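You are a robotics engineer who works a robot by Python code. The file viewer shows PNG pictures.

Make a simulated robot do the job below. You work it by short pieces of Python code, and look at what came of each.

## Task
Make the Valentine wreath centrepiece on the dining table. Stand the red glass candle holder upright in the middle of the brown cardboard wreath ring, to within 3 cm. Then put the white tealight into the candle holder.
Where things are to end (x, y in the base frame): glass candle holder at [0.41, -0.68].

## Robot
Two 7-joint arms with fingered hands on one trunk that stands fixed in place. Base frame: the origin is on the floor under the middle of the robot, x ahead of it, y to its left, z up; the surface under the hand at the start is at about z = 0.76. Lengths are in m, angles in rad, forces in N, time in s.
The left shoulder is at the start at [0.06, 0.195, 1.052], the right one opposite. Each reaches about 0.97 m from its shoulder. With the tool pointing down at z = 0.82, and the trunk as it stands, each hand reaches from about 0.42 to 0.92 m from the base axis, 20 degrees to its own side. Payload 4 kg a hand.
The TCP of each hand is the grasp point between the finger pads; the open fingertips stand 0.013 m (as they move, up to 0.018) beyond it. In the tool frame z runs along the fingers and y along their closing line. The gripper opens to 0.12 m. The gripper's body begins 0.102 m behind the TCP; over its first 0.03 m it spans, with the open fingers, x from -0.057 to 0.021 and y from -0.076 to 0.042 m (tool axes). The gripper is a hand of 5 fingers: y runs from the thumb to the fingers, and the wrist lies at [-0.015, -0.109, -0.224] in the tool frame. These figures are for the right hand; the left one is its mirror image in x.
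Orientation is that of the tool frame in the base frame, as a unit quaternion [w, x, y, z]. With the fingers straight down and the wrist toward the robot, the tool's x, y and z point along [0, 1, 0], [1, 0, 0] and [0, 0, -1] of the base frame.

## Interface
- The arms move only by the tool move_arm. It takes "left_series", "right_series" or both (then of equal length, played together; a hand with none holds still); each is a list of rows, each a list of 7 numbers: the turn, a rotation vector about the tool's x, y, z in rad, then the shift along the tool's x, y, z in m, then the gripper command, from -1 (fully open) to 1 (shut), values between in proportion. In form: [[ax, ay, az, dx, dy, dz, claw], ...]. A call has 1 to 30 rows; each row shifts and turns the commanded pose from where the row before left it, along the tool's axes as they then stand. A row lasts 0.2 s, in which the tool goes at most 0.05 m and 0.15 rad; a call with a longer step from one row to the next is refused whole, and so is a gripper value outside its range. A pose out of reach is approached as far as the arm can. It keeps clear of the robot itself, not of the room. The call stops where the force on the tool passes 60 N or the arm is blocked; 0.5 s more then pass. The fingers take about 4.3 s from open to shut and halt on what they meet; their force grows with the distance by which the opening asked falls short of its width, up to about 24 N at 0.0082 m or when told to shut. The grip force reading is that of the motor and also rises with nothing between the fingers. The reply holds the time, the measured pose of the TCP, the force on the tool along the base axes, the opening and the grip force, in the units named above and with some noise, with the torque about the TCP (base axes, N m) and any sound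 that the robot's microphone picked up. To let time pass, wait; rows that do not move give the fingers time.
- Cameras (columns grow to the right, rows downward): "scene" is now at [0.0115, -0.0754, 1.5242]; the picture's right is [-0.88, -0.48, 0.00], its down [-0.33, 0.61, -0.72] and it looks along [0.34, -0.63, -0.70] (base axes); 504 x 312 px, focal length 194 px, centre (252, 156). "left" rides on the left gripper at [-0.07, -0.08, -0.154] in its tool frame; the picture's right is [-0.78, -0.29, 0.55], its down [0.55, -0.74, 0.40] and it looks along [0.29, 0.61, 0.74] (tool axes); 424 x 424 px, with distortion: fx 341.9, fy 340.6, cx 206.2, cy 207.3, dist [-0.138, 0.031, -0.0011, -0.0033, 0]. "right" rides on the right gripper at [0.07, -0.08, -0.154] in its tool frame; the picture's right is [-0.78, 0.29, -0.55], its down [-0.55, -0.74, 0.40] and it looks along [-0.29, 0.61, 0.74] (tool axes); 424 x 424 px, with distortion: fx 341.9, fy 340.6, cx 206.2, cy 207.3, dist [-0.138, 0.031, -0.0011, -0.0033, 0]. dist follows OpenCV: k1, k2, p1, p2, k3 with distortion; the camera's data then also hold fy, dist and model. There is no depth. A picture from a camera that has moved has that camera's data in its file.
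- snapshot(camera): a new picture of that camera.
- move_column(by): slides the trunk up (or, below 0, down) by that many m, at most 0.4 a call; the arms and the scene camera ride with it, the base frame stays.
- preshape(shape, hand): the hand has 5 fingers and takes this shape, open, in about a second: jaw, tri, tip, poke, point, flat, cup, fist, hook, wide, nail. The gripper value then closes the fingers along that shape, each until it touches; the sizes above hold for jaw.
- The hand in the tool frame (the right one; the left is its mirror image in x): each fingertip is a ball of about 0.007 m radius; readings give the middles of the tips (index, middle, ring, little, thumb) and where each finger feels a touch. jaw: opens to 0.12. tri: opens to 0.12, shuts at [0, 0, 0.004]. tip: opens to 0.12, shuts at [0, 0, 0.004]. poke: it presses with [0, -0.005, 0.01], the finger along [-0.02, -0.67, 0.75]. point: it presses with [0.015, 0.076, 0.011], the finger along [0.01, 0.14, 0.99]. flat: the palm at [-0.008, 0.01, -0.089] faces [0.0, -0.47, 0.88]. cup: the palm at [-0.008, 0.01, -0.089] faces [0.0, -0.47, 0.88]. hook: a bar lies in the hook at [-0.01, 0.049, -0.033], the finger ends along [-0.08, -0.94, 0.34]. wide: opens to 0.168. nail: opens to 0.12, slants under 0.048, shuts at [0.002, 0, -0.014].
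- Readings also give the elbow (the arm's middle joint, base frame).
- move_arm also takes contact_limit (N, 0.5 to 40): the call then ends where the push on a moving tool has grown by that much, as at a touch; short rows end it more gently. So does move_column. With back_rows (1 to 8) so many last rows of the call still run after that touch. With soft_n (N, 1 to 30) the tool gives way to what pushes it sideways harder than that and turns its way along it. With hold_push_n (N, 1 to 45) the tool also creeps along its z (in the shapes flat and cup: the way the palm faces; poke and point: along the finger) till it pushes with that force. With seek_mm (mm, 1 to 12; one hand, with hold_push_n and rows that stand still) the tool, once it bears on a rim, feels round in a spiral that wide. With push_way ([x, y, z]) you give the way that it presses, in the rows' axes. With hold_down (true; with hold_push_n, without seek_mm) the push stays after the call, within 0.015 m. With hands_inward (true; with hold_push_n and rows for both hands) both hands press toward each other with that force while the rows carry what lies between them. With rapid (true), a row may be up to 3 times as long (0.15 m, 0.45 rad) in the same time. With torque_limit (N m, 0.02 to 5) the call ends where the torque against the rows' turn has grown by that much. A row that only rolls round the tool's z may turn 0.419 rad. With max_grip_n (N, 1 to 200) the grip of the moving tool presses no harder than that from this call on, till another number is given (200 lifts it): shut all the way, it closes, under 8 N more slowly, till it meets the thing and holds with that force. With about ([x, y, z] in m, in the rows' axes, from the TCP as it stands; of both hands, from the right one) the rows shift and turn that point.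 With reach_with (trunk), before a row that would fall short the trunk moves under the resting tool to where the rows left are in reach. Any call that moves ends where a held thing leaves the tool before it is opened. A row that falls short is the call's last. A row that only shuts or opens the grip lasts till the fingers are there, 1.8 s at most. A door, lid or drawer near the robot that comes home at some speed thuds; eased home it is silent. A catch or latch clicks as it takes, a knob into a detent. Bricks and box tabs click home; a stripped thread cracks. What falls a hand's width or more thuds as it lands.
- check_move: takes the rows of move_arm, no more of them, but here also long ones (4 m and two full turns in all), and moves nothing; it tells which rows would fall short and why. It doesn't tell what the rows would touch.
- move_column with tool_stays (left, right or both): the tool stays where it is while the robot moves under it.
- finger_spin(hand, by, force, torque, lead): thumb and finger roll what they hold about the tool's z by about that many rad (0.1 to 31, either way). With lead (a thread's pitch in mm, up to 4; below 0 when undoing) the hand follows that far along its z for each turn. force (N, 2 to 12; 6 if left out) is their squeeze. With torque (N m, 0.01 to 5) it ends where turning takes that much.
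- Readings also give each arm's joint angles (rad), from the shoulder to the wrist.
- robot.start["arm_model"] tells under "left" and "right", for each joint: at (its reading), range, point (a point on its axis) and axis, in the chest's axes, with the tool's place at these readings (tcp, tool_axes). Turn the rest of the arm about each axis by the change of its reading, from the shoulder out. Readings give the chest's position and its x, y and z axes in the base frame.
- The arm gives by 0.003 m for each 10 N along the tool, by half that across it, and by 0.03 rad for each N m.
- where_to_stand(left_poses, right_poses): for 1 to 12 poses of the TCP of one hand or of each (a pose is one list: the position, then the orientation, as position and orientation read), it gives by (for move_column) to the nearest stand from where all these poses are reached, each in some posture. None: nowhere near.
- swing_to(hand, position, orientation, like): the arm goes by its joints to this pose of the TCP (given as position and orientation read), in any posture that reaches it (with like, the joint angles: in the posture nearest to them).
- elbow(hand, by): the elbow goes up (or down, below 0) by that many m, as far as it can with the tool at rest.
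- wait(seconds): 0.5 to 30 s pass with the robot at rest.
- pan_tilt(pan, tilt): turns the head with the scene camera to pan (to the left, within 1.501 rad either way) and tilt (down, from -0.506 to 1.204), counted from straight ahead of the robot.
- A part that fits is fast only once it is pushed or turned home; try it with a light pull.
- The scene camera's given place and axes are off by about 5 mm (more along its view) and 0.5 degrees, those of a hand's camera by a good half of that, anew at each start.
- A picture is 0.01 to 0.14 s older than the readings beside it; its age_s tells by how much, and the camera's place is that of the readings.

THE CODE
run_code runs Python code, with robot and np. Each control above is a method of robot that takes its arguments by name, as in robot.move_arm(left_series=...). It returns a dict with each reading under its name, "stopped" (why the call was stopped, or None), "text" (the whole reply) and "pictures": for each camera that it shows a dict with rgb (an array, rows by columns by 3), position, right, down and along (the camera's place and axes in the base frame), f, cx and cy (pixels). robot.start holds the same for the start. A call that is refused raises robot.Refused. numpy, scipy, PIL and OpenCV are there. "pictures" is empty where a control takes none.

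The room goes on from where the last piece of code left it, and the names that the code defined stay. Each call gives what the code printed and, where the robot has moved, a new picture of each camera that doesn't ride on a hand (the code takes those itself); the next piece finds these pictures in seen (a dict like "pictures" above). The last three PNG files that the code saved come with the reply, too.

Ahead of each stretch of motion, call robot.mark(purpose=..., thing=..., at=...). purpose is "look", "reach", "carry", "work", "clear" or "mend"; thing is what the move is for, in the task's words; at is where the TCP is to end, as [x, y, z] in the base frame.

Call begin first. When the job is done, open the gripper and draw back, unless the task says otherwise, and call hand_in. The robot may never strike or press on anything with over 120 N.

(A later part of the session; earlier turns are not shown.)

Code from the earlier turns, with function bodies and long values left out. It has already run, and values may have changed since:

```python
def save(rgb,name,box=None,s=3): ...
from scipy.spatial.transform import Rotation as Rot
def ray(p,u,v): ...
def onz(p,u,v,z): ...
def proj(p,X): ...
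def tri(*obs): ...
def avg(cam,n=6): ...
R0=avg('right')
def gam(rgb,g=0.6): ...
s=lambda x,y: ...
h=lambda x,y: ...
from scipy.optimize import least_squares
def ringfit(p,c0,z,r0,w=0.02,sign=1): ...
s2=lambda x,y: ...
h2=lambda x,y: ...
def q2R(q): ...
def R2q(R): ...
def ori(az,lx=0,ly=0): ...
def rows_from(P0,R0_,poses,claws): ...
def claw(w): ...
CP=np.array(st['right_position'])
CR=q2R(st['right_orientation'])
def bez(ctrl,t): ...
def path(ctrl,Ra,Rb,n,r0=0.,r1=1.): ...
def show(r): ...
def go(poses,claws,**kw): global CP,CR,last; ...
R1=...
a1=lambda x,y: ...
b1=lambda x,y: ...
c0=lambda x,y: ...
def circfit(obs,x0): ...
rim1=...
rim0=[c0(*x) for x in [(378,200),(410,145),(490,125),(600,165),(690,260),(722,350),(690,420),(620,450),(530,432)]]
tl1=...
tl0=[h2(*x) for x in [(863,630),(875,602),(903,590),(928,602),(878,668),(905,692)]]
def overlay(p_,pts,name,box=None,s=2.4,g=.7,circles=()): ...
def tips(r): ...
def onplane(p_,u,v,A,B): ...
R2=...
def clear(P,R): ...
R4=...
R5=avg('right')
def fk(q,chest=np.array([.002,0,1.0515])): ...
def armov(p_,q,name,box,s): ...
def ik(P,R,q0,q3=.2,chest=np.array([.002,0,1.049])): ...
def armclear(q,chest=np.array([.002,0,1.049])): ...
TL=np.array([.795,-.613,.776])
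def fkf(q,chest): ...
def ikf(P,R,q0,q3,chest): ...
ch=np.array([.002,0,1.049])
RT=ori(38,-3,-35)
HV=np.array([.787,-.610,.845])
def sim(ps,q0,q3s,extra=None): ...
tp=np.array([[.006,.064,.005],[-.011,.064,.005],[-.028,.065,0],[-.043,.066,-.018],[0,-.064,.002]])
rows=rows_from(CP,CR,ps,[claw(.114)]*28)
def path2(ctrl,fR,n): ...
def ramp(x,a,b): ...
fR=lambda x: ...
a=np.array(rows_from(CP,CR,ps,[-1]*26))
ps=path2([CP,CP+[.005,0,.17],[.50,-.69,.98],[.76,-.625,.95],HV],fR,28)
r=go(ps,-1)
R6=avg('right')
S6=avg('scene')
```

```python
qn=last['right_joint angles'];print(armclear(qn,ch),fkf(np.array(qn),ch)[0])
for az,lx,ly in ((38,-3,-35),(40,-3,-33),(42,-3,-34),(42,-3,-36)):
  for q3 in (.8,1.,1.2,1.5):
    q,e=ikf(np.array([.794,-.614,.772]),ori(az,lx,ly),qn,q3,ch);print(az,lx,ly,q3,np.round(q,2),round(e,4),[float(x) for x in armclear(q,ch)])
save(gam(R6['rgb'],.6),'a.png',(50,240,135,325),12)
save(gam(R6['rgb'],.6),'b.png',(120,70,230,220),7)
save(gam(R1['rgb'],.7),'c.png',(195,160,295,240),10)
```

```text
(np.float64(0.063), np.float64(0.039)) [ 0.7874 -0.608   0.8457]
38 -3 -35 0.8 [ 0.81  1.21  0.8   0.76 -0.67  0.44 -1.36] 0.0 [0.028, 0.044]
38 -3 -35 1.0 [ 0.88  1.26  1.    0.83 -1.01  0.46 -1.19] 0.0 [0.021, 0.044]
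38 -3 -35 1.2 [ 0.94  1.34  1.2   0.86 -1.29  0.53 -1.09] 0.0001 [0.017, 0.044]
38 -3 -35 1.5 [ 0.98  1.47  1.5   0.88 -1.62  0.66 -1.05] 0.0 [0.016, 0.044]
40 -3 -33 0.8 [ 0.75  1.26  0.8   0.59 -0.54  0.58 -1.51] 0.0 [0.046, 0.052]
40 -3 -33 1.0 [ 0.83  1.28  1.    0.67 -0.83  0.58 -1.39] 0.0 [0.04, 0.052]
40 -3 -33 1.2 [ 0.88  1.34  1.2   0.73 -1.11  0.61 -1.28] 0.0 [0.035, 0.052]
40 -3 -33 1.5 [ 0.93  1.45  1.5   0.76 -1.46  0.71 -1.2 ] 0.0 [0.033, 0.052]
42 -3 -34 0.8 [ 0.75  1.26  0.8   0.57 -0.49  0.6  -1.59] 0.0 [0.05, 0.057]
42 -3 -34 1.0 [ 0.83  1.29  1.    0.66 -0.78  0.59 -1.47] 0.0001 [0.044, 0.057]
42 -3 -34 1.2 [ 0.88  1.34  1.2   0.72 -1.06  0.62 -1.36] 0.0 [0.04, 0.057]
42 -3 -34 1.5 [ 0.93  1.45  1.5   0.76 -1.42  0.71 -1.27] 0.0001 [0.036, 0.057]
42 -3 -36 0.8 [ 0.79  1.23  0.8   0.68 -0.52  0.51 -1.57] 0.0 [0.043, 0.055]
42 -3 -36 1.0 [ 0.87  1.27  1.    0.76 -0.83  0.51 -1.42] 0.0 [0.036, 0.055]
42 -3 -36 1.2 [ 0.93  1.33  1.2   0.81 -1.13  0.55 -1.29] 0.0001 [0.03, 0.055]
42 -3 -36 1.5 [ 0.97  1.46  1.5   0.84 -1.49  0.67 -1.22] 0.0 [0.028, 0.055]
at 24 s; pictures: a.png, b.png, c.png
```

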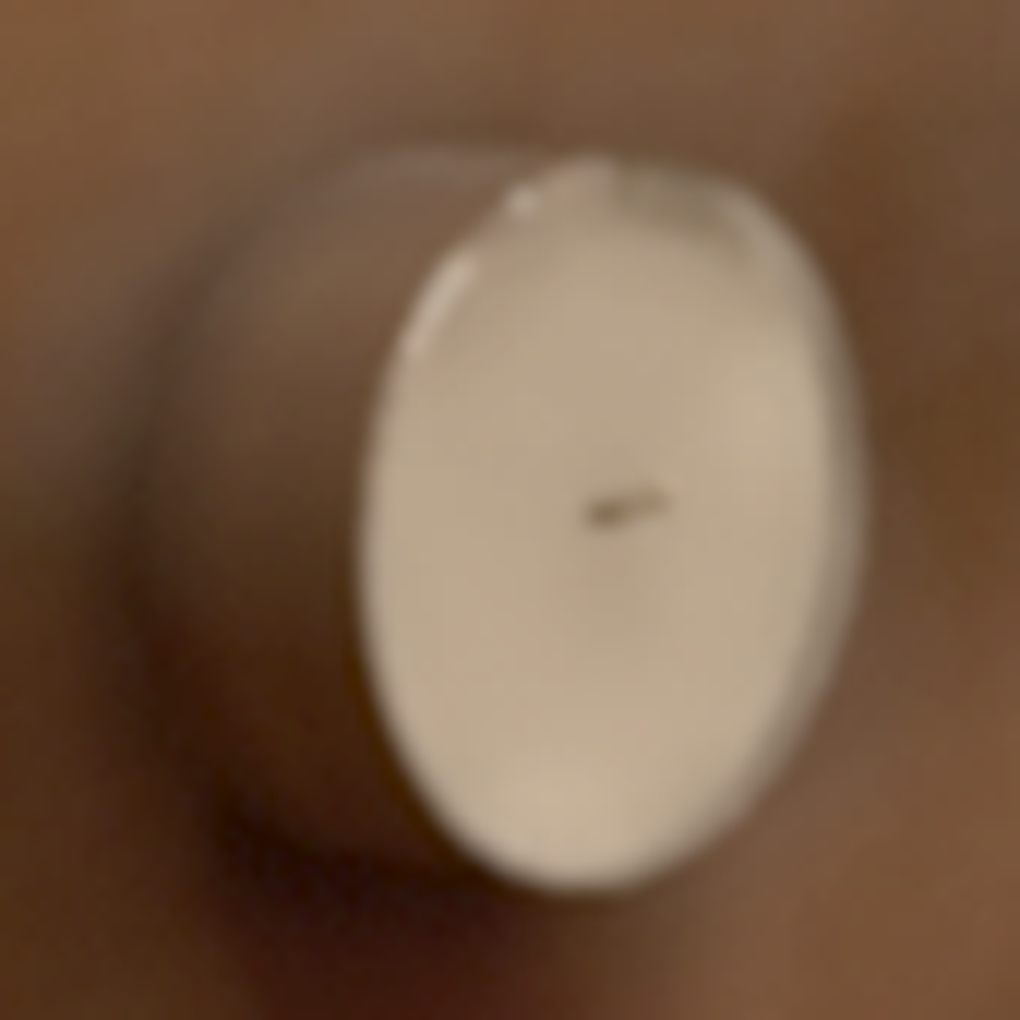

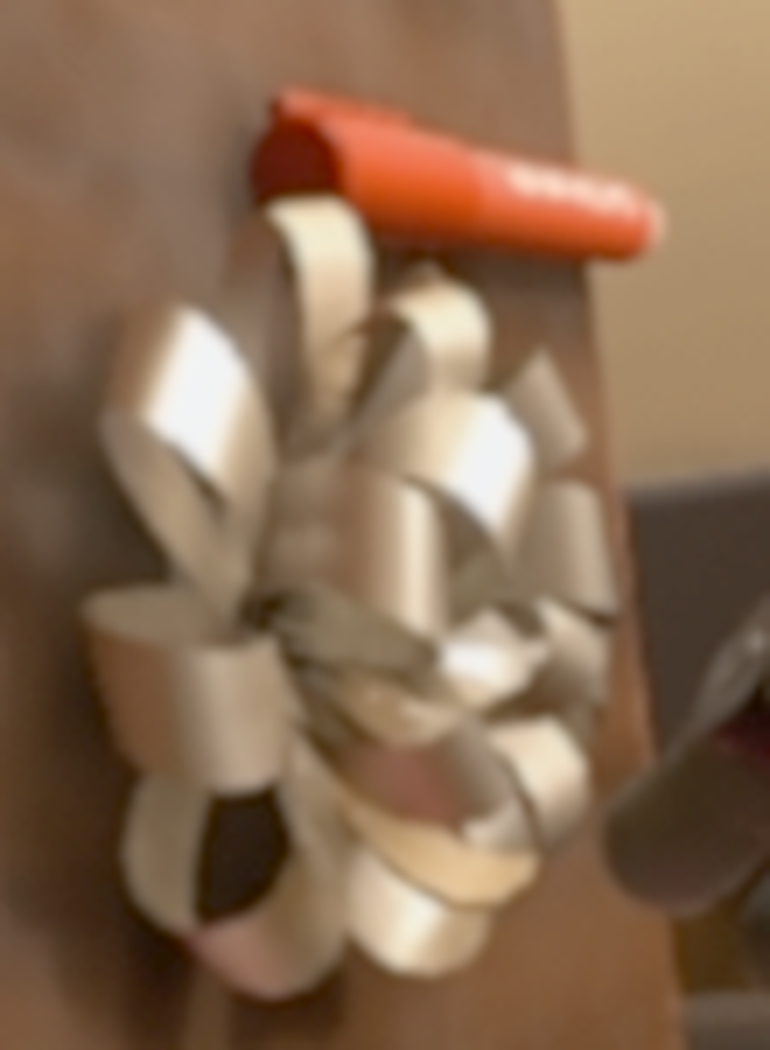

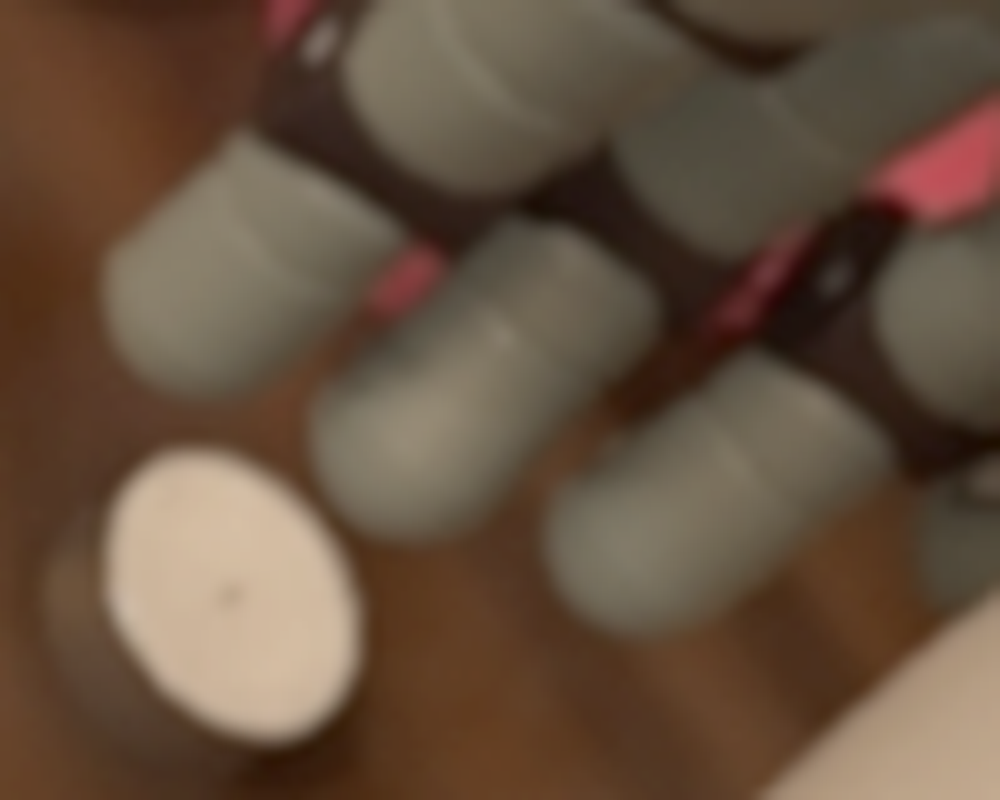

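```python
a6=lambda x,y:(50+x/12-.5,240+y/12-.5)
b6=lambda x,y:(120+x/7-.5,70+y/7-.5)
c1=lambda x,y:(195+x/10-.5,160+y/10-.5)
tl6=[a6(*x) for x in [(360,560),(385,380),(450,255),(580,160),(680,165),(770,210),(840,320),(868,500),(835,680),(755,805),(590,893),(470,855),(385,720)]]
tb6=[a6(*x) for x in [(140,480),(175,330),(260,210),(150,650),(240,825)]]
def corr(p_,x):
    M=np.stack([p_['right'],p_['down'],p_['along']],1);M2=M@Rot.from_rotvec(x[3:6]).as_matrix()
    q=dict(p_);q['position']=np.array(p_['position'])+M@x[:3];q['right'],q['down'],q['along']=M2.T;return q
T1=np.array([0.7767,-0.4212,0.9407])+q2R([0.003,0.97,0.241,0.0]).apply([[0.006,0.0672,0.005],[-0.0108,0.0667,0.005],[-0.0278,0.0682,0.0001]])
tu=[c1(208,297),c1(418,440),c1(648,537)]
pairs=[[(R1,h(*a)),(R2,h(*b))] for a,b in [((238,450),(325,212)),((265,420),(378,165)),((332,365),(453,98))]]
pairs+=[[(R1,h(166,430)),(R2,h(222,190)),(R0,h2(710,214)),(R6,b6(297,168))],[(R1,h(27,222)),(R0,h2(798,42)),(R6,b6(648,222))]]
an=np.linspace(0,2*np.pi,8,endpoint=False);cs_=np.stack([np.cos(an),np.sin(an),0*an],1)
rg0=proj(R0,np.array([.4125,-.6839,.76])+.0852*cs_);rg4=proj(R4,np.array([.4107,-.6828,.764])+.0865*cs_)
def cres(p_,us,c,rad): return [np.linalg.norm(onz(p_,*u,c[2])[:2]-c[:2])-rad for u in us]
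def resid(x):
    c=lambda p_:corr(p_,x)
    r_=list(x[:3]/.003)+list(x[3:6]/.005)
    r_+=list(((proj(c(R1),T1)-np.array(tu))/1.2).ravel())
    for pr_ in pairs:
        X,_=tri(*[(c(p_),*u) for p_,u in pr_])
        for p_,u in pr_: r_+=list((proj(c(p_),X)[0]-u)/1.5)
    r_+=list(np.array(cres(c(R6),tl6,x[6:9],x[9]))/.0015)+list(np.array(cres(c(R1),tl1,x[6:9],x[9]))/.002)+list(np.array(cres(c(R0),tl0,x[6:9],x[9]))/.004)
    r_+=list(np.array(cres(c(R6),tb6,np.r_[x[6:8],x[10]],x[9]))/.002)
    r_+=list(np.array(cres(c(R0),rg0,x[11:14],x[14]))/.002)+list(np.array(cres(c(R4),rg4,x[11:14],x[14]))/.002)
    return np.array(r_)
f=least_squares(resid,np.r_[np.zeros(6),.795,-.613,.777,.019,.76,.41,-.683,.764,.085],diff_step=None,x_scale=.01)
XC=f.x[:6];print(f.x,f.cost)
print(circfit([(R6,u) for u in tl6]+[(R1,u) for u in tl1],[.795,-.61,.776,.019])[0])
print('rim',circfit([(corr(R1,XC),u) for u in rim1]+[(corr(R0,XC),u) for u in rim0]+[(corr(R2,XC),h(*u)) for u in [(526,590),(535,545),(570,523),(620,528),(655,550),(532,650),(548,700)]],[.775,-.42,.83,.03]))
```

```text
[-0.0004  0.0009  0.0032 -0.0048  0.0038  0.0033  0.792  -0.6145  0.7765
  0.0198  0.7609  0.4102 -0.6815  0.7672  0.0838] 5.42283598636332
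[ 0.794  -0.6159  0.7739  0.0203]
rim (array([ 0.7702, -0.4265,  0.8391,  0.0244]), array([ 0.0005,  0.0015,  0.0011,  0.0016,  0.0017, -0.    ,  0.0002,
        0.0007,  0.0007,  0.0002, -0.    , -0.0001, -0.0002, -0.0002,
        0.0007,  0.0005, -0.0011, -0.0025, -0.0013, -0.0008, -0.0001,
       -0.0002, -0.0004,  0.0013,  0.0004, -0.0005, -0.0005, -0.0016,
       -0.0014]))
at 24 s; pictures: none, as the robot has not moved
```

```python
RT=ori(41,-2.5,-33.5)
TC=np.array([.793,-.615,.771])
PT=TC-RT.apply([0,0,.004])
robot.mark(purpose='reach',thing='white tealight',at=PT.tolist())
r=robot.preshape(shape='tip',hand='right');last=r;show(r)
print(tips(r))
print(robot.check_move(right_series=rows_from(CP,CR,[(PT,RT)],[0]))['text'])
R7=avg('right'); overlay(corr(R7,XC),[(t,.007) for t in tips(last)],'a.png',circles=[([.793,-.615,.776],.0197)])
```

```text
stopped None
time_s 25.1
right_position [0.7873, -0.6087, 0.8469]
right_orientation [0.281, 0.424, 0.854, -0.111]
right_contact_force [-0.7, 0.3, 0.0]
right_moment [0.03, 0.0, -0.01]
right_gripper_width 0.1124
right_finger_force 0.0
right_shape tip
right_fingertips [[0.0002, 0.0666, 0.0051], [-0.0074, -0.007, -0.054], [-0.0237, -0.0108, -0.0611], [-0.039, -0.0113, -0.068], [0.0, -0.0675, 0.0005]]
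right_joint angles [0.922, 1.107, 0.995, 0.99, -1.042, 0.483, -1.042]
right_elbow [0.2814, -0.469, 1.0987]
chest position [0.0022, -0.0013, 1.0521]
[[ 0.8415 -0.5697  0.8459]
 [ 0.7645 -0.5948  0.895 ]
 [ 0.7667 -0.6049  0.9099]
 [ 0.771  -0.6124  0.9243]
 [ 0.7344 -0.6505  0.8432]]
every row is in reach
right fingertips at the last pose, as now bent (base frame): [[0.844, -0.572, 0.773], [0.768, -0.602, 0.824], [0.771, -0.611, 0.841], [0.774, -0.616, 0.855], [0.741, -0.658, 0.77]]
at 28 s; pictures: scene, a.png
```

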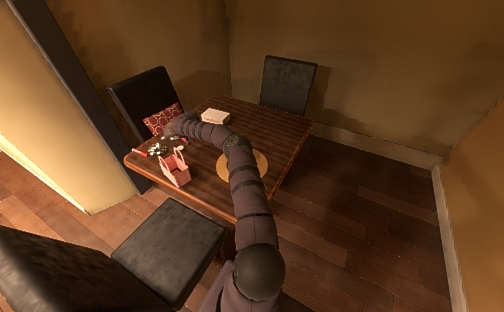

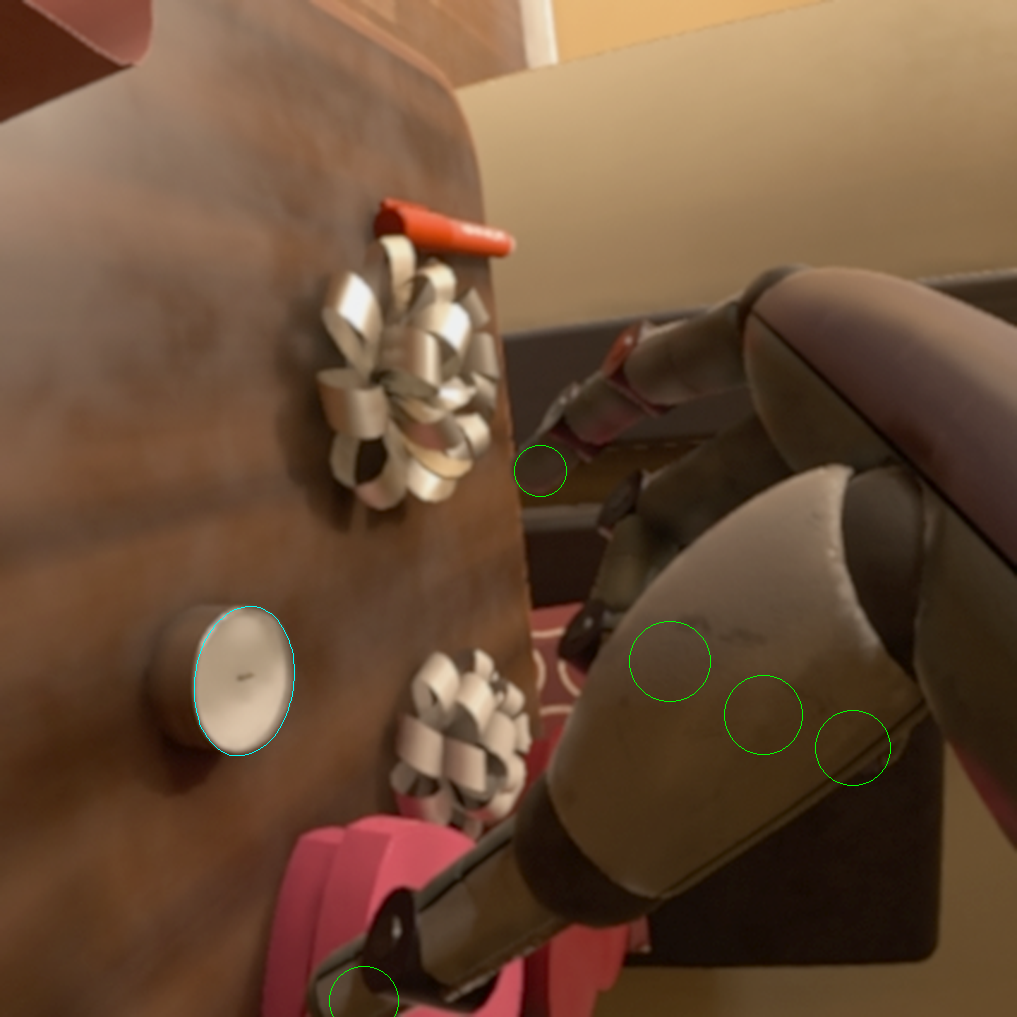

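```python
CP=np.array(last['right_position']);CR=q2R(last['right_orientation'])
PT=TC-RT.apply([0,0,.0045])+[0,0,.0005]
ps=path([CP,[PT[0]-.001,PT[1]+.001,.81],PT],CR,RT,12,0,.7)
cl=[claw(max(.056,.114-.006*(k+1))) for k in range(12)]
robot.mark(purpose='reach',thing='white tealight',at=PT.tolist())
r=go(ps,cl);print(tips(r),armclear(r['right_joint angles'],ch))
R8=avg('right'); overlay(corr(R8,XC),[(t,.007) for t in tips(last)[[0,4]]],'a.png',(110,190,310,390),5,circles=[([.793,-.615,.776],.0197),([.793,-.615,.76],.0197)])
```

```text
err [-0.0015 -0.0019 -0.0016] [-0.0023  0.0047 -0.0044]
stopped None
time_s 31.6
right_position [0.7897, -0.6151, 0.7736]
right_orientation [0.269, 0.404, 0.868, -0.103]
right_contact_force [-0.9, 0.0, 3.2]
right_moment [-0.09, 0.09, -0.03]
right_gripper_width 0.0556
right_finger_force 0.0
right_shape tip
right_fingertips [[0.0006, 0.0352, 0.0052], [-0.0095, -0.0077, -0.056], [-0.0243, -0.0095, -0.0659], [-0.037, -0.0114, -0.0722], [-0.0007, -0.0353, 0.0042]]
right_touch [None, None, None, None, [0.003, -0.0404, 0.0132]]
right_joint angles [0.887, 1.299, 1.108, 0.761, -1.014, 0.578, -1.3]
right_elbow [0.303, -0.4528, 1.0421]
chest position [0.002, -0.0011, 1.0522]
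EXTRA right joints allow a turn about the tool's z of [0.349, -0.175]
[[ 0.818  -0.5938  0.7703]
 [ 0.7674 -0.6041  0.8252]
 [ 0.7701 -0.6109  0.8416]
 [ 0.7729 -0.6178  0.8537]
 [ 0.765  -0.6402  0.7691]] (np.float64(0.036), np.float64(0.054))
at 32 s; pictures: scene, a.png
```

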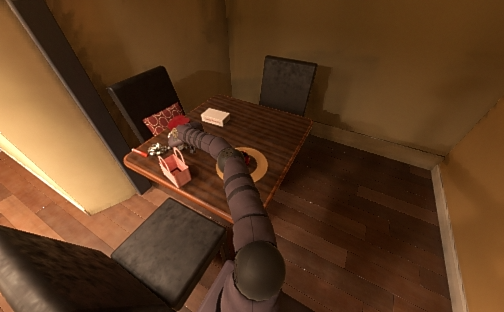

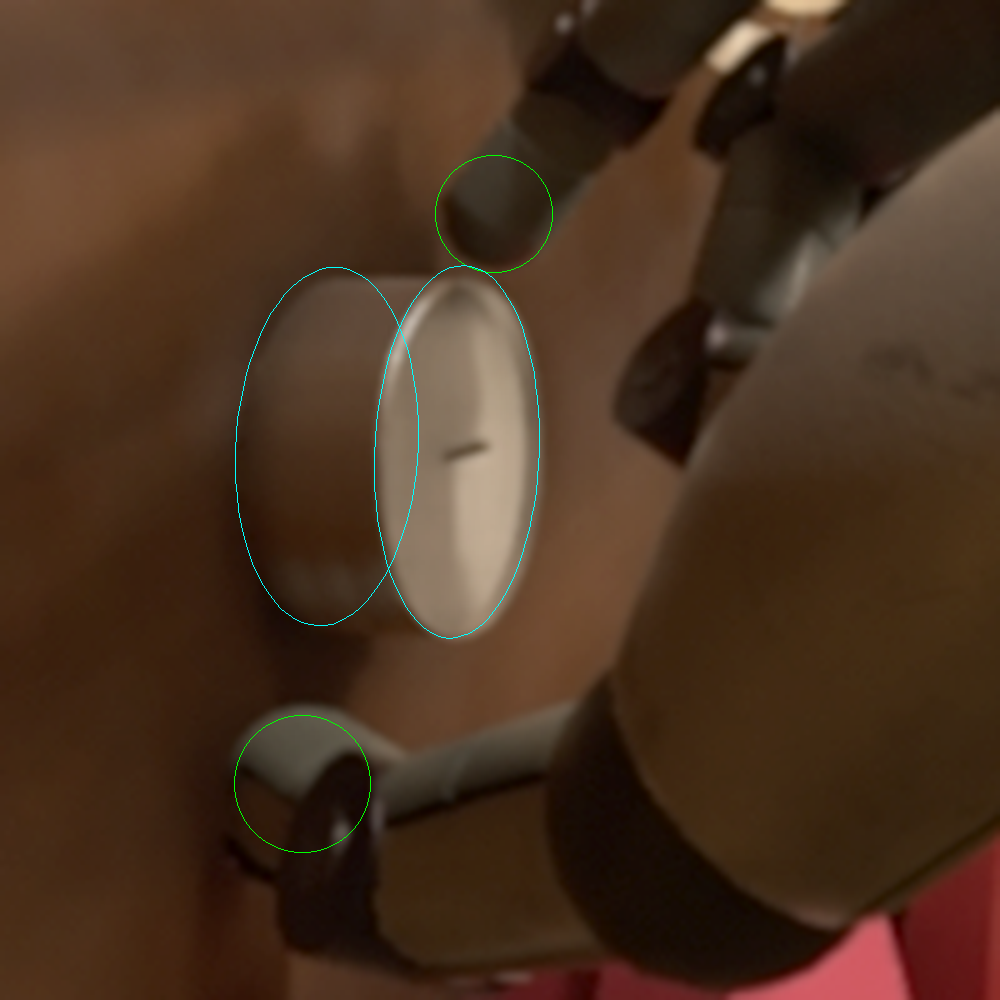

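```python
PT2=CP+[.001,.001,.002]
CT=claw(.028)
robot.mark(purpose='reach',thing='white tealight',at=PT2.tolist())
r=go([(PT2,RT),(PT2,RT),(PT2,RT)],[claw(.05),CT,CT],max_grip_n=7);print(tips(r))
R9=avg('right'); overlay(corr(R9,XC),[(t,.007) for t in tips(last)[[0,4]]],'a.png',(110,190,310,390),5,circles=[([.793,-.615,.776],.0197),([.793,-.615,.76],.0197)])
```

```text
err [-0.0007 -0.0024 -0.0034] [ 0.0021  0.0005 -0.0026]
stopped None
time_s 33.1
right_position [0.7915, -0.6146, 0.7738]
right_orientation [0.27, 0.404, 0.868, -0.1]
right_contact_force [1.2, 0.2, 0.7]
right_mean force [0.03, 0.18, 0.2]
right_moment [-0.01, -0.01, 0.01]
right_gripper_width 0.0347
right_finger_force 6.9
right_shape tip
right_fingertips [[0.0002, 0.0244, 0.0037], [-0.0098, -0.0054, -0.0698], [-0.0238, -0.0077, -0.0778], [-0.038, -0.0078, -0.0847], [0.0001, -0.0239, 0.0032]]
right_touch [[-0.001, 0.0191, 0.0036], None, None, None, [0.0002, -0.0175, 0.0025]]
right_joint angles [0.88, 1.302, 1.117, 0.749, -1.011, 0.583, -1.309]
right_elbow [0.3051, -0.447, 1.0392]
chest position [0.0022, -0.0012, 1.0521]
EXTRA left_mean force [-0.38, 0.05, -0.19]
EXTRA right joints allow a turn about the tool's z of [0.349, -0.175]
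[[ 0.8113 -0.6     0.7717]
 [ 0.7655 -0.5971  0.8372]
 [ 0.768  -0.6046  0.8514]
 [ 0.7728 -0.6111  0.865 ]
 [ 0.7746 -0.6314  0.77  ]]
at 33 s; pictures: scene, a.png
```

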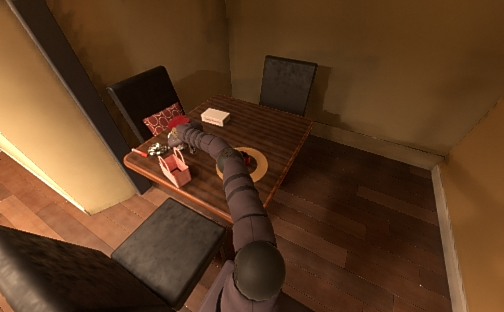

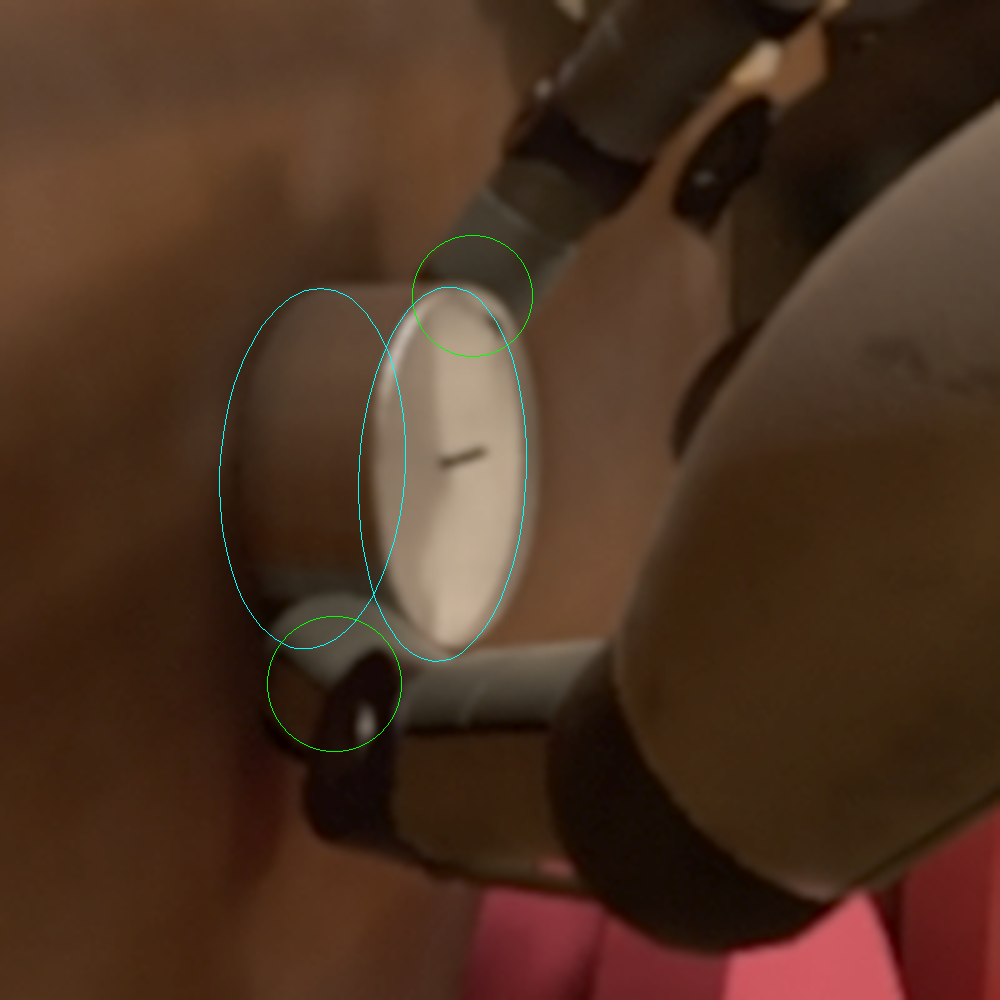

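```python
CP=CP-np.array([.0004,.0016,.0022])
MO=np.array([.410,-.682,.8395])
for azE in (41,20):
  for q3e in (.1,.7):
    RE=ori(azE,-2.5,-33.5);HE=MO+[0,0,.038]-RE.apply([0,0,.0035])
    ps=path2([CP,CP+[-.005,0,.13],[.62,-.66,.95],[HE[0]+.01,HE[1],.95],HE],lambda x:ori(41+(azE-41)*ramp(x,.2,.9),-2.5,-33.5),22)
    print(azE,q3e);sim(ps[1::3]+ps[-1:],last['right_joint angles'],np.linspace(1.1,q3e,8))
  print(robot.check_move(right_series=rows_from(CP,CR,ps,[CT]*22))['text'])
S9=avg('scene');overlay(S9,[],'a.png',(205,130,280,195),12,circles=[(MO,.0245)])
```

```text
41 0.1
[ 0.7894 -0.6143  0.7958] [ 0.89  1.25  1.1   0.79 -0.99  0.59 -1.29] 0.0 [0.053, 0.055] 
[ 0.7659 -0.6198  0.8458] [ 0.93  1.07  0.96  0.95 -0.79  0.55 -1.28] 0.0 [0.085, 0.066] 
[ 0.7072 -0.6329  0.892 ] [ 1.02  0.82  0.81  1.16 -0.43  0.5  -1.43] 0.0 [0.132, 0.101] 
[ 0.6269 -0.6487  0.9199] [ 1.1   0.59  0.67  1.32  0.04  0.51 -1.77] 0.0 [0.179, 0.168] 
[ 0.5422 -0.6633  0.93  ] [ 1.19  0.42  0.53  1.44  0.44  0.61 -2.12] 0.0 [0.235, 0.243] 
[ 0.467  -0.6742  0.9232] [ 1.25  0.33  0.39  1.53  0.7   0.72 -2.39] 0.0 [0.288, 0.309] 
[ 0.4177 -0.6799  0.8989] [ 1.26  0.31  0.24  1.58  0.84  0.79 -2.59] 0.0001 [0.321, 0.351] 
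[ 0.4086 -0.6806  0.8804] [ 1.17  0.34  0.1   1.59  0.93  0.82 -2.68] 0.0 [0.323, 0.356] 
41 0.7
[ 0.7894 -0.6143  0.7958] [ 0.89  1.25  1.1   0.79 -0.99  0.59 -1.29] 0.0 [0.053, 0.055] 
[ 0.7659 -0.6198  0.8458] [ 0.97  1.1   1.04  0.97 -0.91  0.57 -1.22] 0.0 [0.085, 0.066] 
[ 0.7072 -0.6329  0.892 ] [ 1.11  0.87  0.99  1.21 -0.69  0.51 -1.27] 0.0 [0.132, 0.101] 
[ 0.6269 -0.6487  0.9199] [ 1.26  0.65  0.93  1.39 -0.28  0.48 -1.55] 0.0 [0.179, 0.168] 
[ 0.5422 -0.6633  0.93  ] [ 1.42  0.48  0.87  1.49  0.15  0.54 -1.93] 0.0 [0.235, 0.243] 
[ 0.467  -0.6742  0.9232] [ 1.57  0.38  0.81  1.57  0.45  0.63 -2.24] 0.0 [0.288, 0.309] 
[ 0.4177 -0.6799  0.8989] [ 1.65  0.36  0.76  1.62  0.6   0.68 -2.44] 0.0 [0.321, 0.351] 
[ 0.4086 -0.6806  0.8804] [ 1.63  0.38  0.7   1.63  0.65  0.68 -2.51] 0.0 [0.323, 0.356] 
every row is in reach
right fingertips at the last pose, as now bent (base frame): [[0.428, -0.665, 0.877], [0.382, -0.661, 0.942], [0.385, -0.669, 0.957], [0.39, -0.677, 0.97], [0.392, -0.696, 0.875]]
20 0.1
[ 0.7894 -0.6143  0.7958] [ 0.89  1.25  1.1   0.79 -0.99  0.59 -1.29] 0.0 [0.053, 0.055] 
[ 0.766  -0.6198  0.8457] [ 0.93  1.07  0.96  0.95 -0.79  0.55 -1.28] 0.0 [0.085, 0.066] 
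[ 0.7074 -0.6328  0.892 ] [ 1.02  0.81  0.81  1.21 -0.53  0.44 -1.29] 0.0 [0.127, 0.094] 
[ 0.6272 -0.6486  0.9199] [ 1.09  0.55  0.67  1.44 -0.17  0.33 -1.44] 0.0 [0.166, 0.146] 
[ 0.5425 -0.6631  0.9299] [ 1.14  0.36  0.53  1.6   0.29  0.3  -1.78] 0.0 [0.214, 0.208] 
[ 0.4674 -0.6739  0.9232] [ 1.19  0.24  0.39  1.69  0.73  0.35 -2.17] 0.0 [0.261, 0.265] 
[ 0.4182 -0.6795  0.8989] [ 1.21  0.23  0.24  1.75  1.02  0.43 -2.48] 0.0 [0.291, 0.304] 
[ 0.4092 -0.6802  0.8804] [ 1.12  0.25  0.1   1.75  1.14  0.47 -2.62] 0.0 [0.294, 0.31] 
20 0.7
[ 0.7894 -0.6143  0.7958] [ 0.89  1.25  1.1   0.79 -0.99  0.59 -1.29] 0.0 [0.053, 0.055] 
[ 0.766  -0.6198  0.8457] [ 0.97  1.1   1.04  0.97 -0.91  0.57 -1.22] 0.0 [0.085, 0.066] 
[ 0.7074 -0.6328  0.892 ] [ 1.12  0.87  0.99  1.26 -0.81  0.46 -1.12] 0.0 [0.127, 0.094] 
[ 0.6272 -0.6486  0.9199] [ 1.27  0.62  0.93  1.53 -0.64  0.31 -1.09] 0.0 [0.166, 0.146] 
[ 0.5425 -0.6631  0.9299] [ 1.4   0.41  0.87  1.69 -0.19  0.22 -1.37] 0.0 [0.214, 0.208] 
[ 0.4674 -0.6739  0.9232] [ 1.53  0.28  0.81  1.75  0.4   0.25 -1.9 ] 0.0 [0.261, 0.265] 
[ 0.4182 -0.6795  0.8989] [ 1.62  0.27  0.76  1.78  0.76  0.32 -2.3 ] 0.0 [0.291, 0.304] 
[ 0.4092 -0.6802  0.8804] [ 1.61  0.29  0.7   1.78  0.87  0.33 -2.44] 0.0 [0.294, 0.31] 
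every row is in reach
right fingertips at the last pose, as now bent (base frame): [[0.433, -0.673, 0.877], [0.391, -0.653, 0.942], [0.391, -0.661, 0.957], [0.393, -0.67, 0.97], [0.387, -0.689, 0.875]]
at 33 s; pictures: scene, a.png
```

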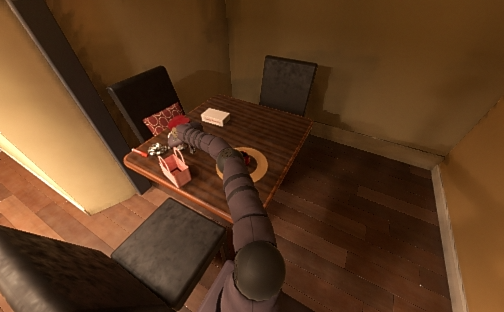

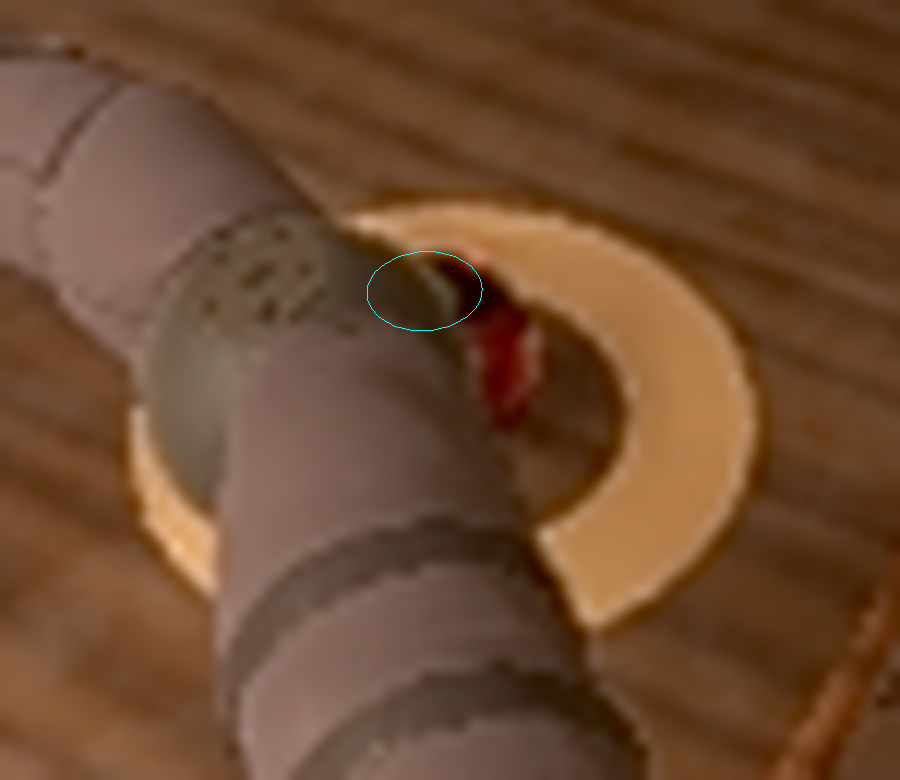

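```python
RE=RT;HE=MO+[0,0,.038]-RE.apply([0,0,.0035])
ps=path2([CP,CP+[-.005,0,.13],[.62,-.66,.95],[HE[0]+.01,HE[1],.95],HE],lambda x:RE,22)
robot.mark(purpose='carry',thing='white tealight',at=(HE-[0,0,.028]).tolist())
r=go(ps,CT);print(tips(r))
R10=avg('right'); overlay(corr(R10,XC),[(t,.007) for t in tips(last)[[0,4]]],'a.png',(30,190,250,410),5,g=.6,circles=[(MO,.0245)])
save(gam(R10['rgb'],.55),'b.png',(100,225,230,335),9)
```

```text
err [ 0.0001  0.0002 -0.0009] [ 0.0021  0.0005 -0.0026]
stopped None
time_s 38.7
right_position [0.4087, -0.6804, 0.8795]
right_orientation [0.27, 0.404, 0.868, -0.1]
right_contact_force [-0.1, 0.3, -0.3]
right_moment [0.0, -0.01, 0.05]
right_gripper_width 0.034
right_finger_force 6.6
right_shape tip
right_fingertips [[0.0, 0.0223, 0.0047], [-0.0098, -0.0054, -0.0698], [-0.024, -0.0062, -0.0794], [-0.0376, -0.0058, -0.0848], [-0.0004, -0.0249, 0.004]]
right_touch [[-0.0001, 0.0184, 0.0033], None, None, None, [-0.0005, -0.0191, 0.0044]]
right_joint angles [2.152, 0.853, 1.6, 1.876, -0.646, 0.517, -1.539]
right_elbow [-0.0518, -0.5021, 1.1882]
chest position [0.0002, -0.001, 1.0524]
EXTRA right joints allow a turn about the tool's z of [6.283, -4.014]
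[[ 0.4274 -0.6677  0.8766]
 [ 0.3827 -0.6629  0.9429]
 [ 0.3859 -0.6689  0.9586]
 [ 0.3912 -0.6753  0.9706]
 [ 0.3916 -0.6985  0.8753]]
at 39 s; pictures: scene, a.png, b.png
```

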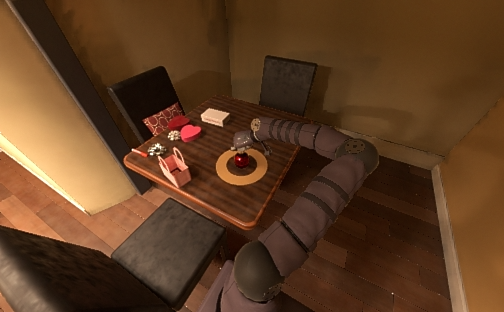

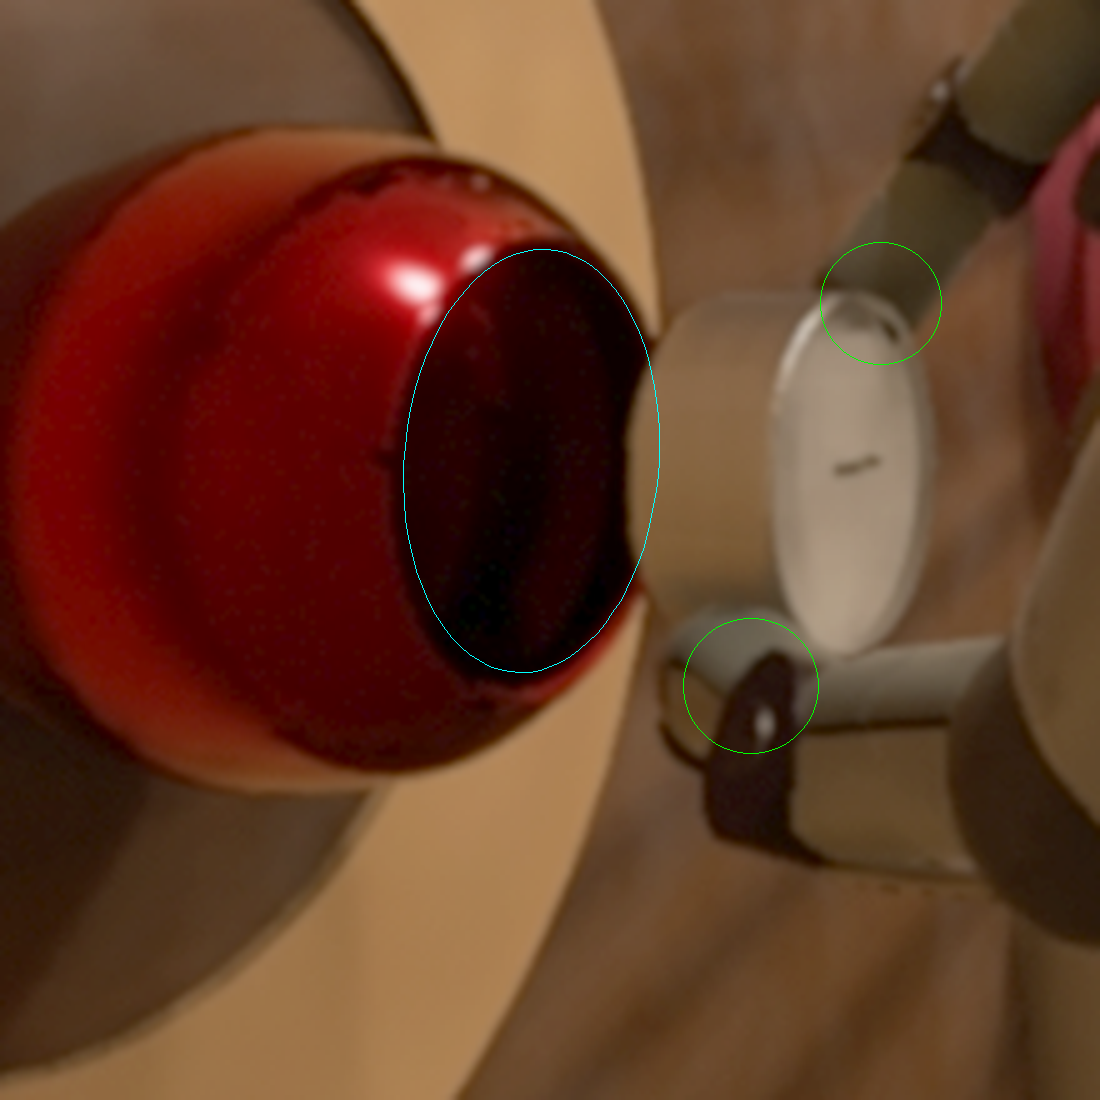

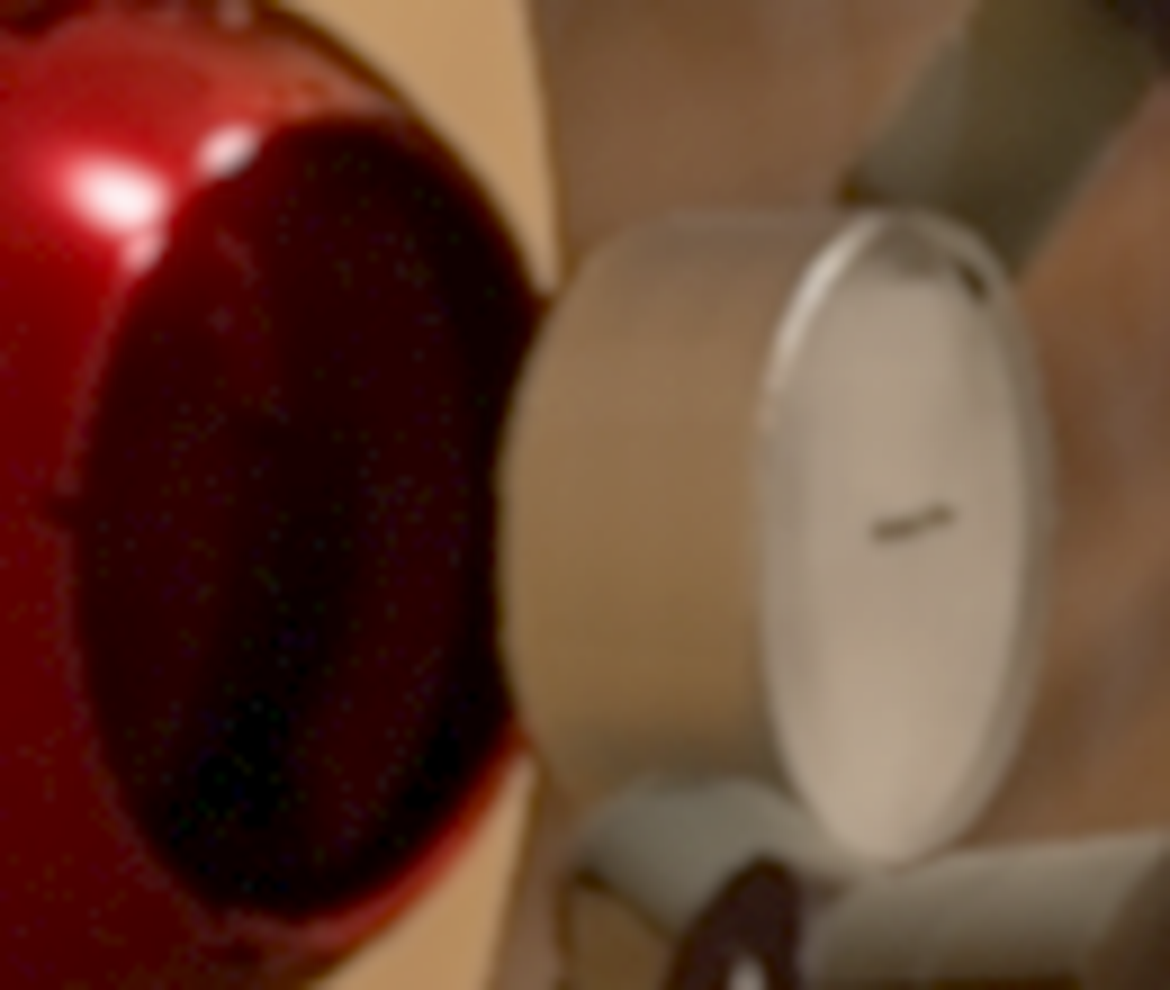

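```python
b10=lambda x,y:(100+x/9-.5,225+y/9-.5)
C10=corr(R10,XC)
m10=[b10(*x) for x in [(80,550),(95,400),(140,285),(210,190),(275,130),(345,115),(420,145),(500,735),(430,830),(360,895),(285,918),(195,880),(125,780),(90,670)]]
t10=[b10(*x) for x in [(755,520),(765,385),(810,265),(890,207),(970,228),(1025,320),(1055,480),(1035,670),(985,790),(885,865),(810,810),(768,680)]]
def fitz(p_,us,z):
    P=np.array([onz(p_,*u,z) for u in us]); f=least_squares(lambda q:np.linalg.norm(P[:,:2]-q[:2],axis=1)-q[2],[*P[:,:2].mean(0),.02]);return f.x,abs(f.fun).max().round(4)
for z in (.837,.8395,.842): print('mouth',z,fitz(C10,m10,z))
for z in (.879,.881,.883): print('tl',z,fitz(C10,t10,z))
m5=[h(*x) for x in [(548,595),(556,555),(585,524),(625,521),(660,540),(553,650),(570,705)]]
print(circfit([(C10,u) for u in m10]+[(corr(R5,XC),u) for u in m5],[.41,-.68,.84,.025]))
def tres(q):
    n=np.array([q[3],q[4],1]);n/=np.linalg.norm(n);out=[]
    for u in t10:
        o,d=ray(C10,*u);X=o+d*((q[:3]-o)@n)/(d@n);out.append(np.linalg.norm(X-q[:3])-.0195)
    return out
f=least_squares(tres,[.41,-.682,.881,0,0]);print('tealight pose',f.x)
S10=avg('scene');save(gam(S10['rgb'],.7),'a.png',(205,110,290,195),11)
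```

```text
mouth 0.837 (array([ 0.4122, -0.6828,  0.0257]), np.float64(0.0008))
mouth 0.8395 (array([ 0.409 , -0.6817,  0.0252]), np.float64(0.0008))
mouth 0.842 (array([ 0.4059, -0.6806,  0.0246]), np.float64(0.0008))
tl 0.879 (array([ 0.4128, -0.6824,  0.02  ]), np.float64(0.0008))
tl 0.881 (array([ 0.409 , -0.6811,  0.0196]), np.float64(0.0007))
tl 0.883 (array([ 0.4051, -0.6797,  0.0191]), np.float64(0.0007))
(array([ 0.4079, -0.6816,  0.8407,  0.025 ]), array([ 0.0001,  0.0004,  0.0002, -0.    ,  0.0007,  0.0008,  0.0003,
       -0.0009, -0.0015, -0.0005,  0.0002,  0.0003,  0.0001,  0.0001,
       -0.0003,  0.001 ,  0.0016,  0.0012, -0.    , -0.0017, -0.0019]))
tealight pose [ 0.4113 -0.6818  0.8798 -0.0131  0.0156]
at 39 s; pictures: a.png
```

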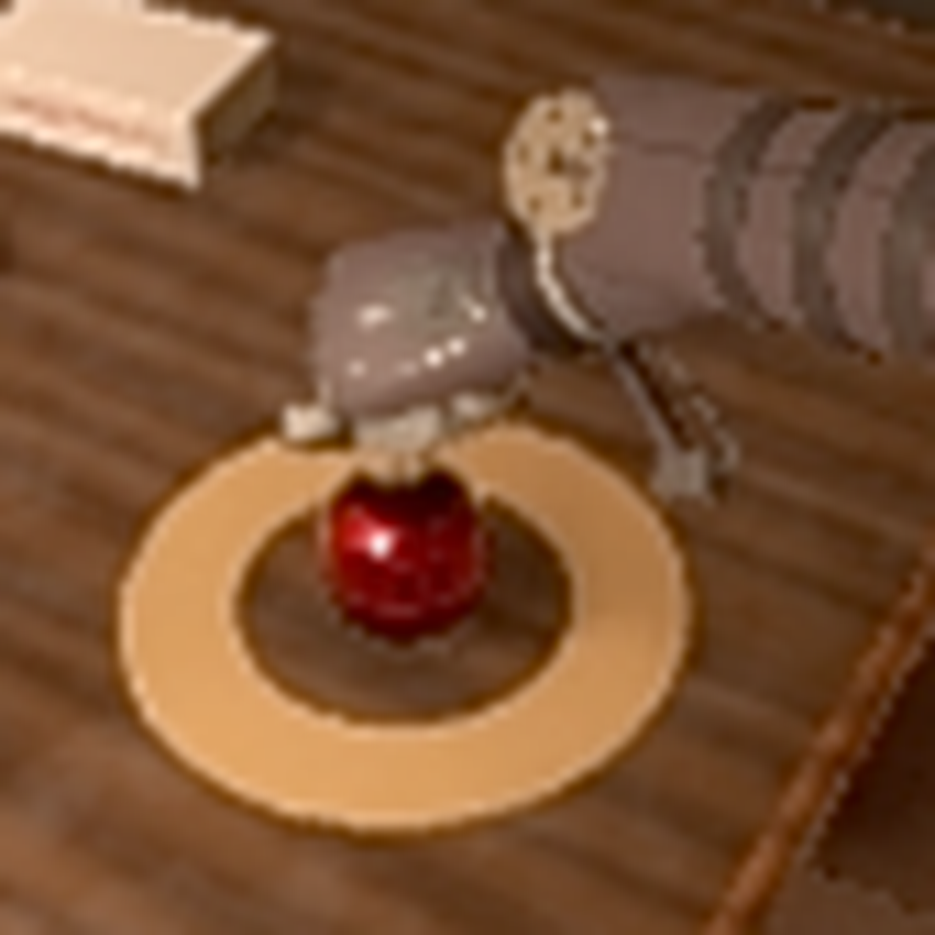

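```python
PE=CP+[-.0012,.0002,-.0245]
robot.mark(purpose='carry',thing='white tealight',at=PE.tolist())
P0=CP.copy()
r=go([(P0+(PE-P0)*t,RE) for t in (.18,.38,.57,.73,.85,.94,1)],CT,contact_limit=2);print(tips(r))
R11=avg('right');C11=corr(R11,XC)
overlay(C11,[(t,.007) for t in tips(last)[[0,4]]],'a.png',(90,200,280,390),5.5,g=.55,circles=[([.4085,-.6816,.8402],.025)])
```

```text
err [ 0.0004 -0.0002 -0.0022] [ 0.0021  0.0005 -0.0026]
stopped None
time_s 40.5
right_position [0.4078, -0.6806, 0.8537]
right_orientation [0.27, 0.404, 0.868, -0.1]
right_contact_force [0.4, 0.3, 0.1]
right_moment [0.0, -0.01, 0.01]
right_gripper_width 0.034
right_finger_force 6.9
right_shape tip
right_fingertips [[0.0, 0.0223, 0.0047], [-0.0098, -0.0054, -0.0698], [-0.024, -0.0062, -0.0794], [-0.0376, -0.0058, -0.0848], [-0.0004, -0.0249, 0.004]]
right_touch [[-0.0002, 0.0179, 0.0045], None, None, None, [-0.0001, -0.0189, 0.0039]]
right_joint angles [2.131, 0.88, 1.548, 1.885, -0.667, 0.48, -1.555]
right_elbow [-0.0548, -0.5087, 1.1765]
chest position [0.0002, -0.001, 1.0524]
EXTRA right joints allow a turn about the tool's z of [6.283, -4.014]
[[ 0.4265 -0.6679  0.8508]
 [ 0.3818 -0.6631  0.9171]
 [ 0.385  -0.6691  0.9328]
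 [ 0.3903 -0.6755  0.9448]
 [ 0.3907 -0.6987  0.8495]]
at 41 s; pictures: scene, a.png
```

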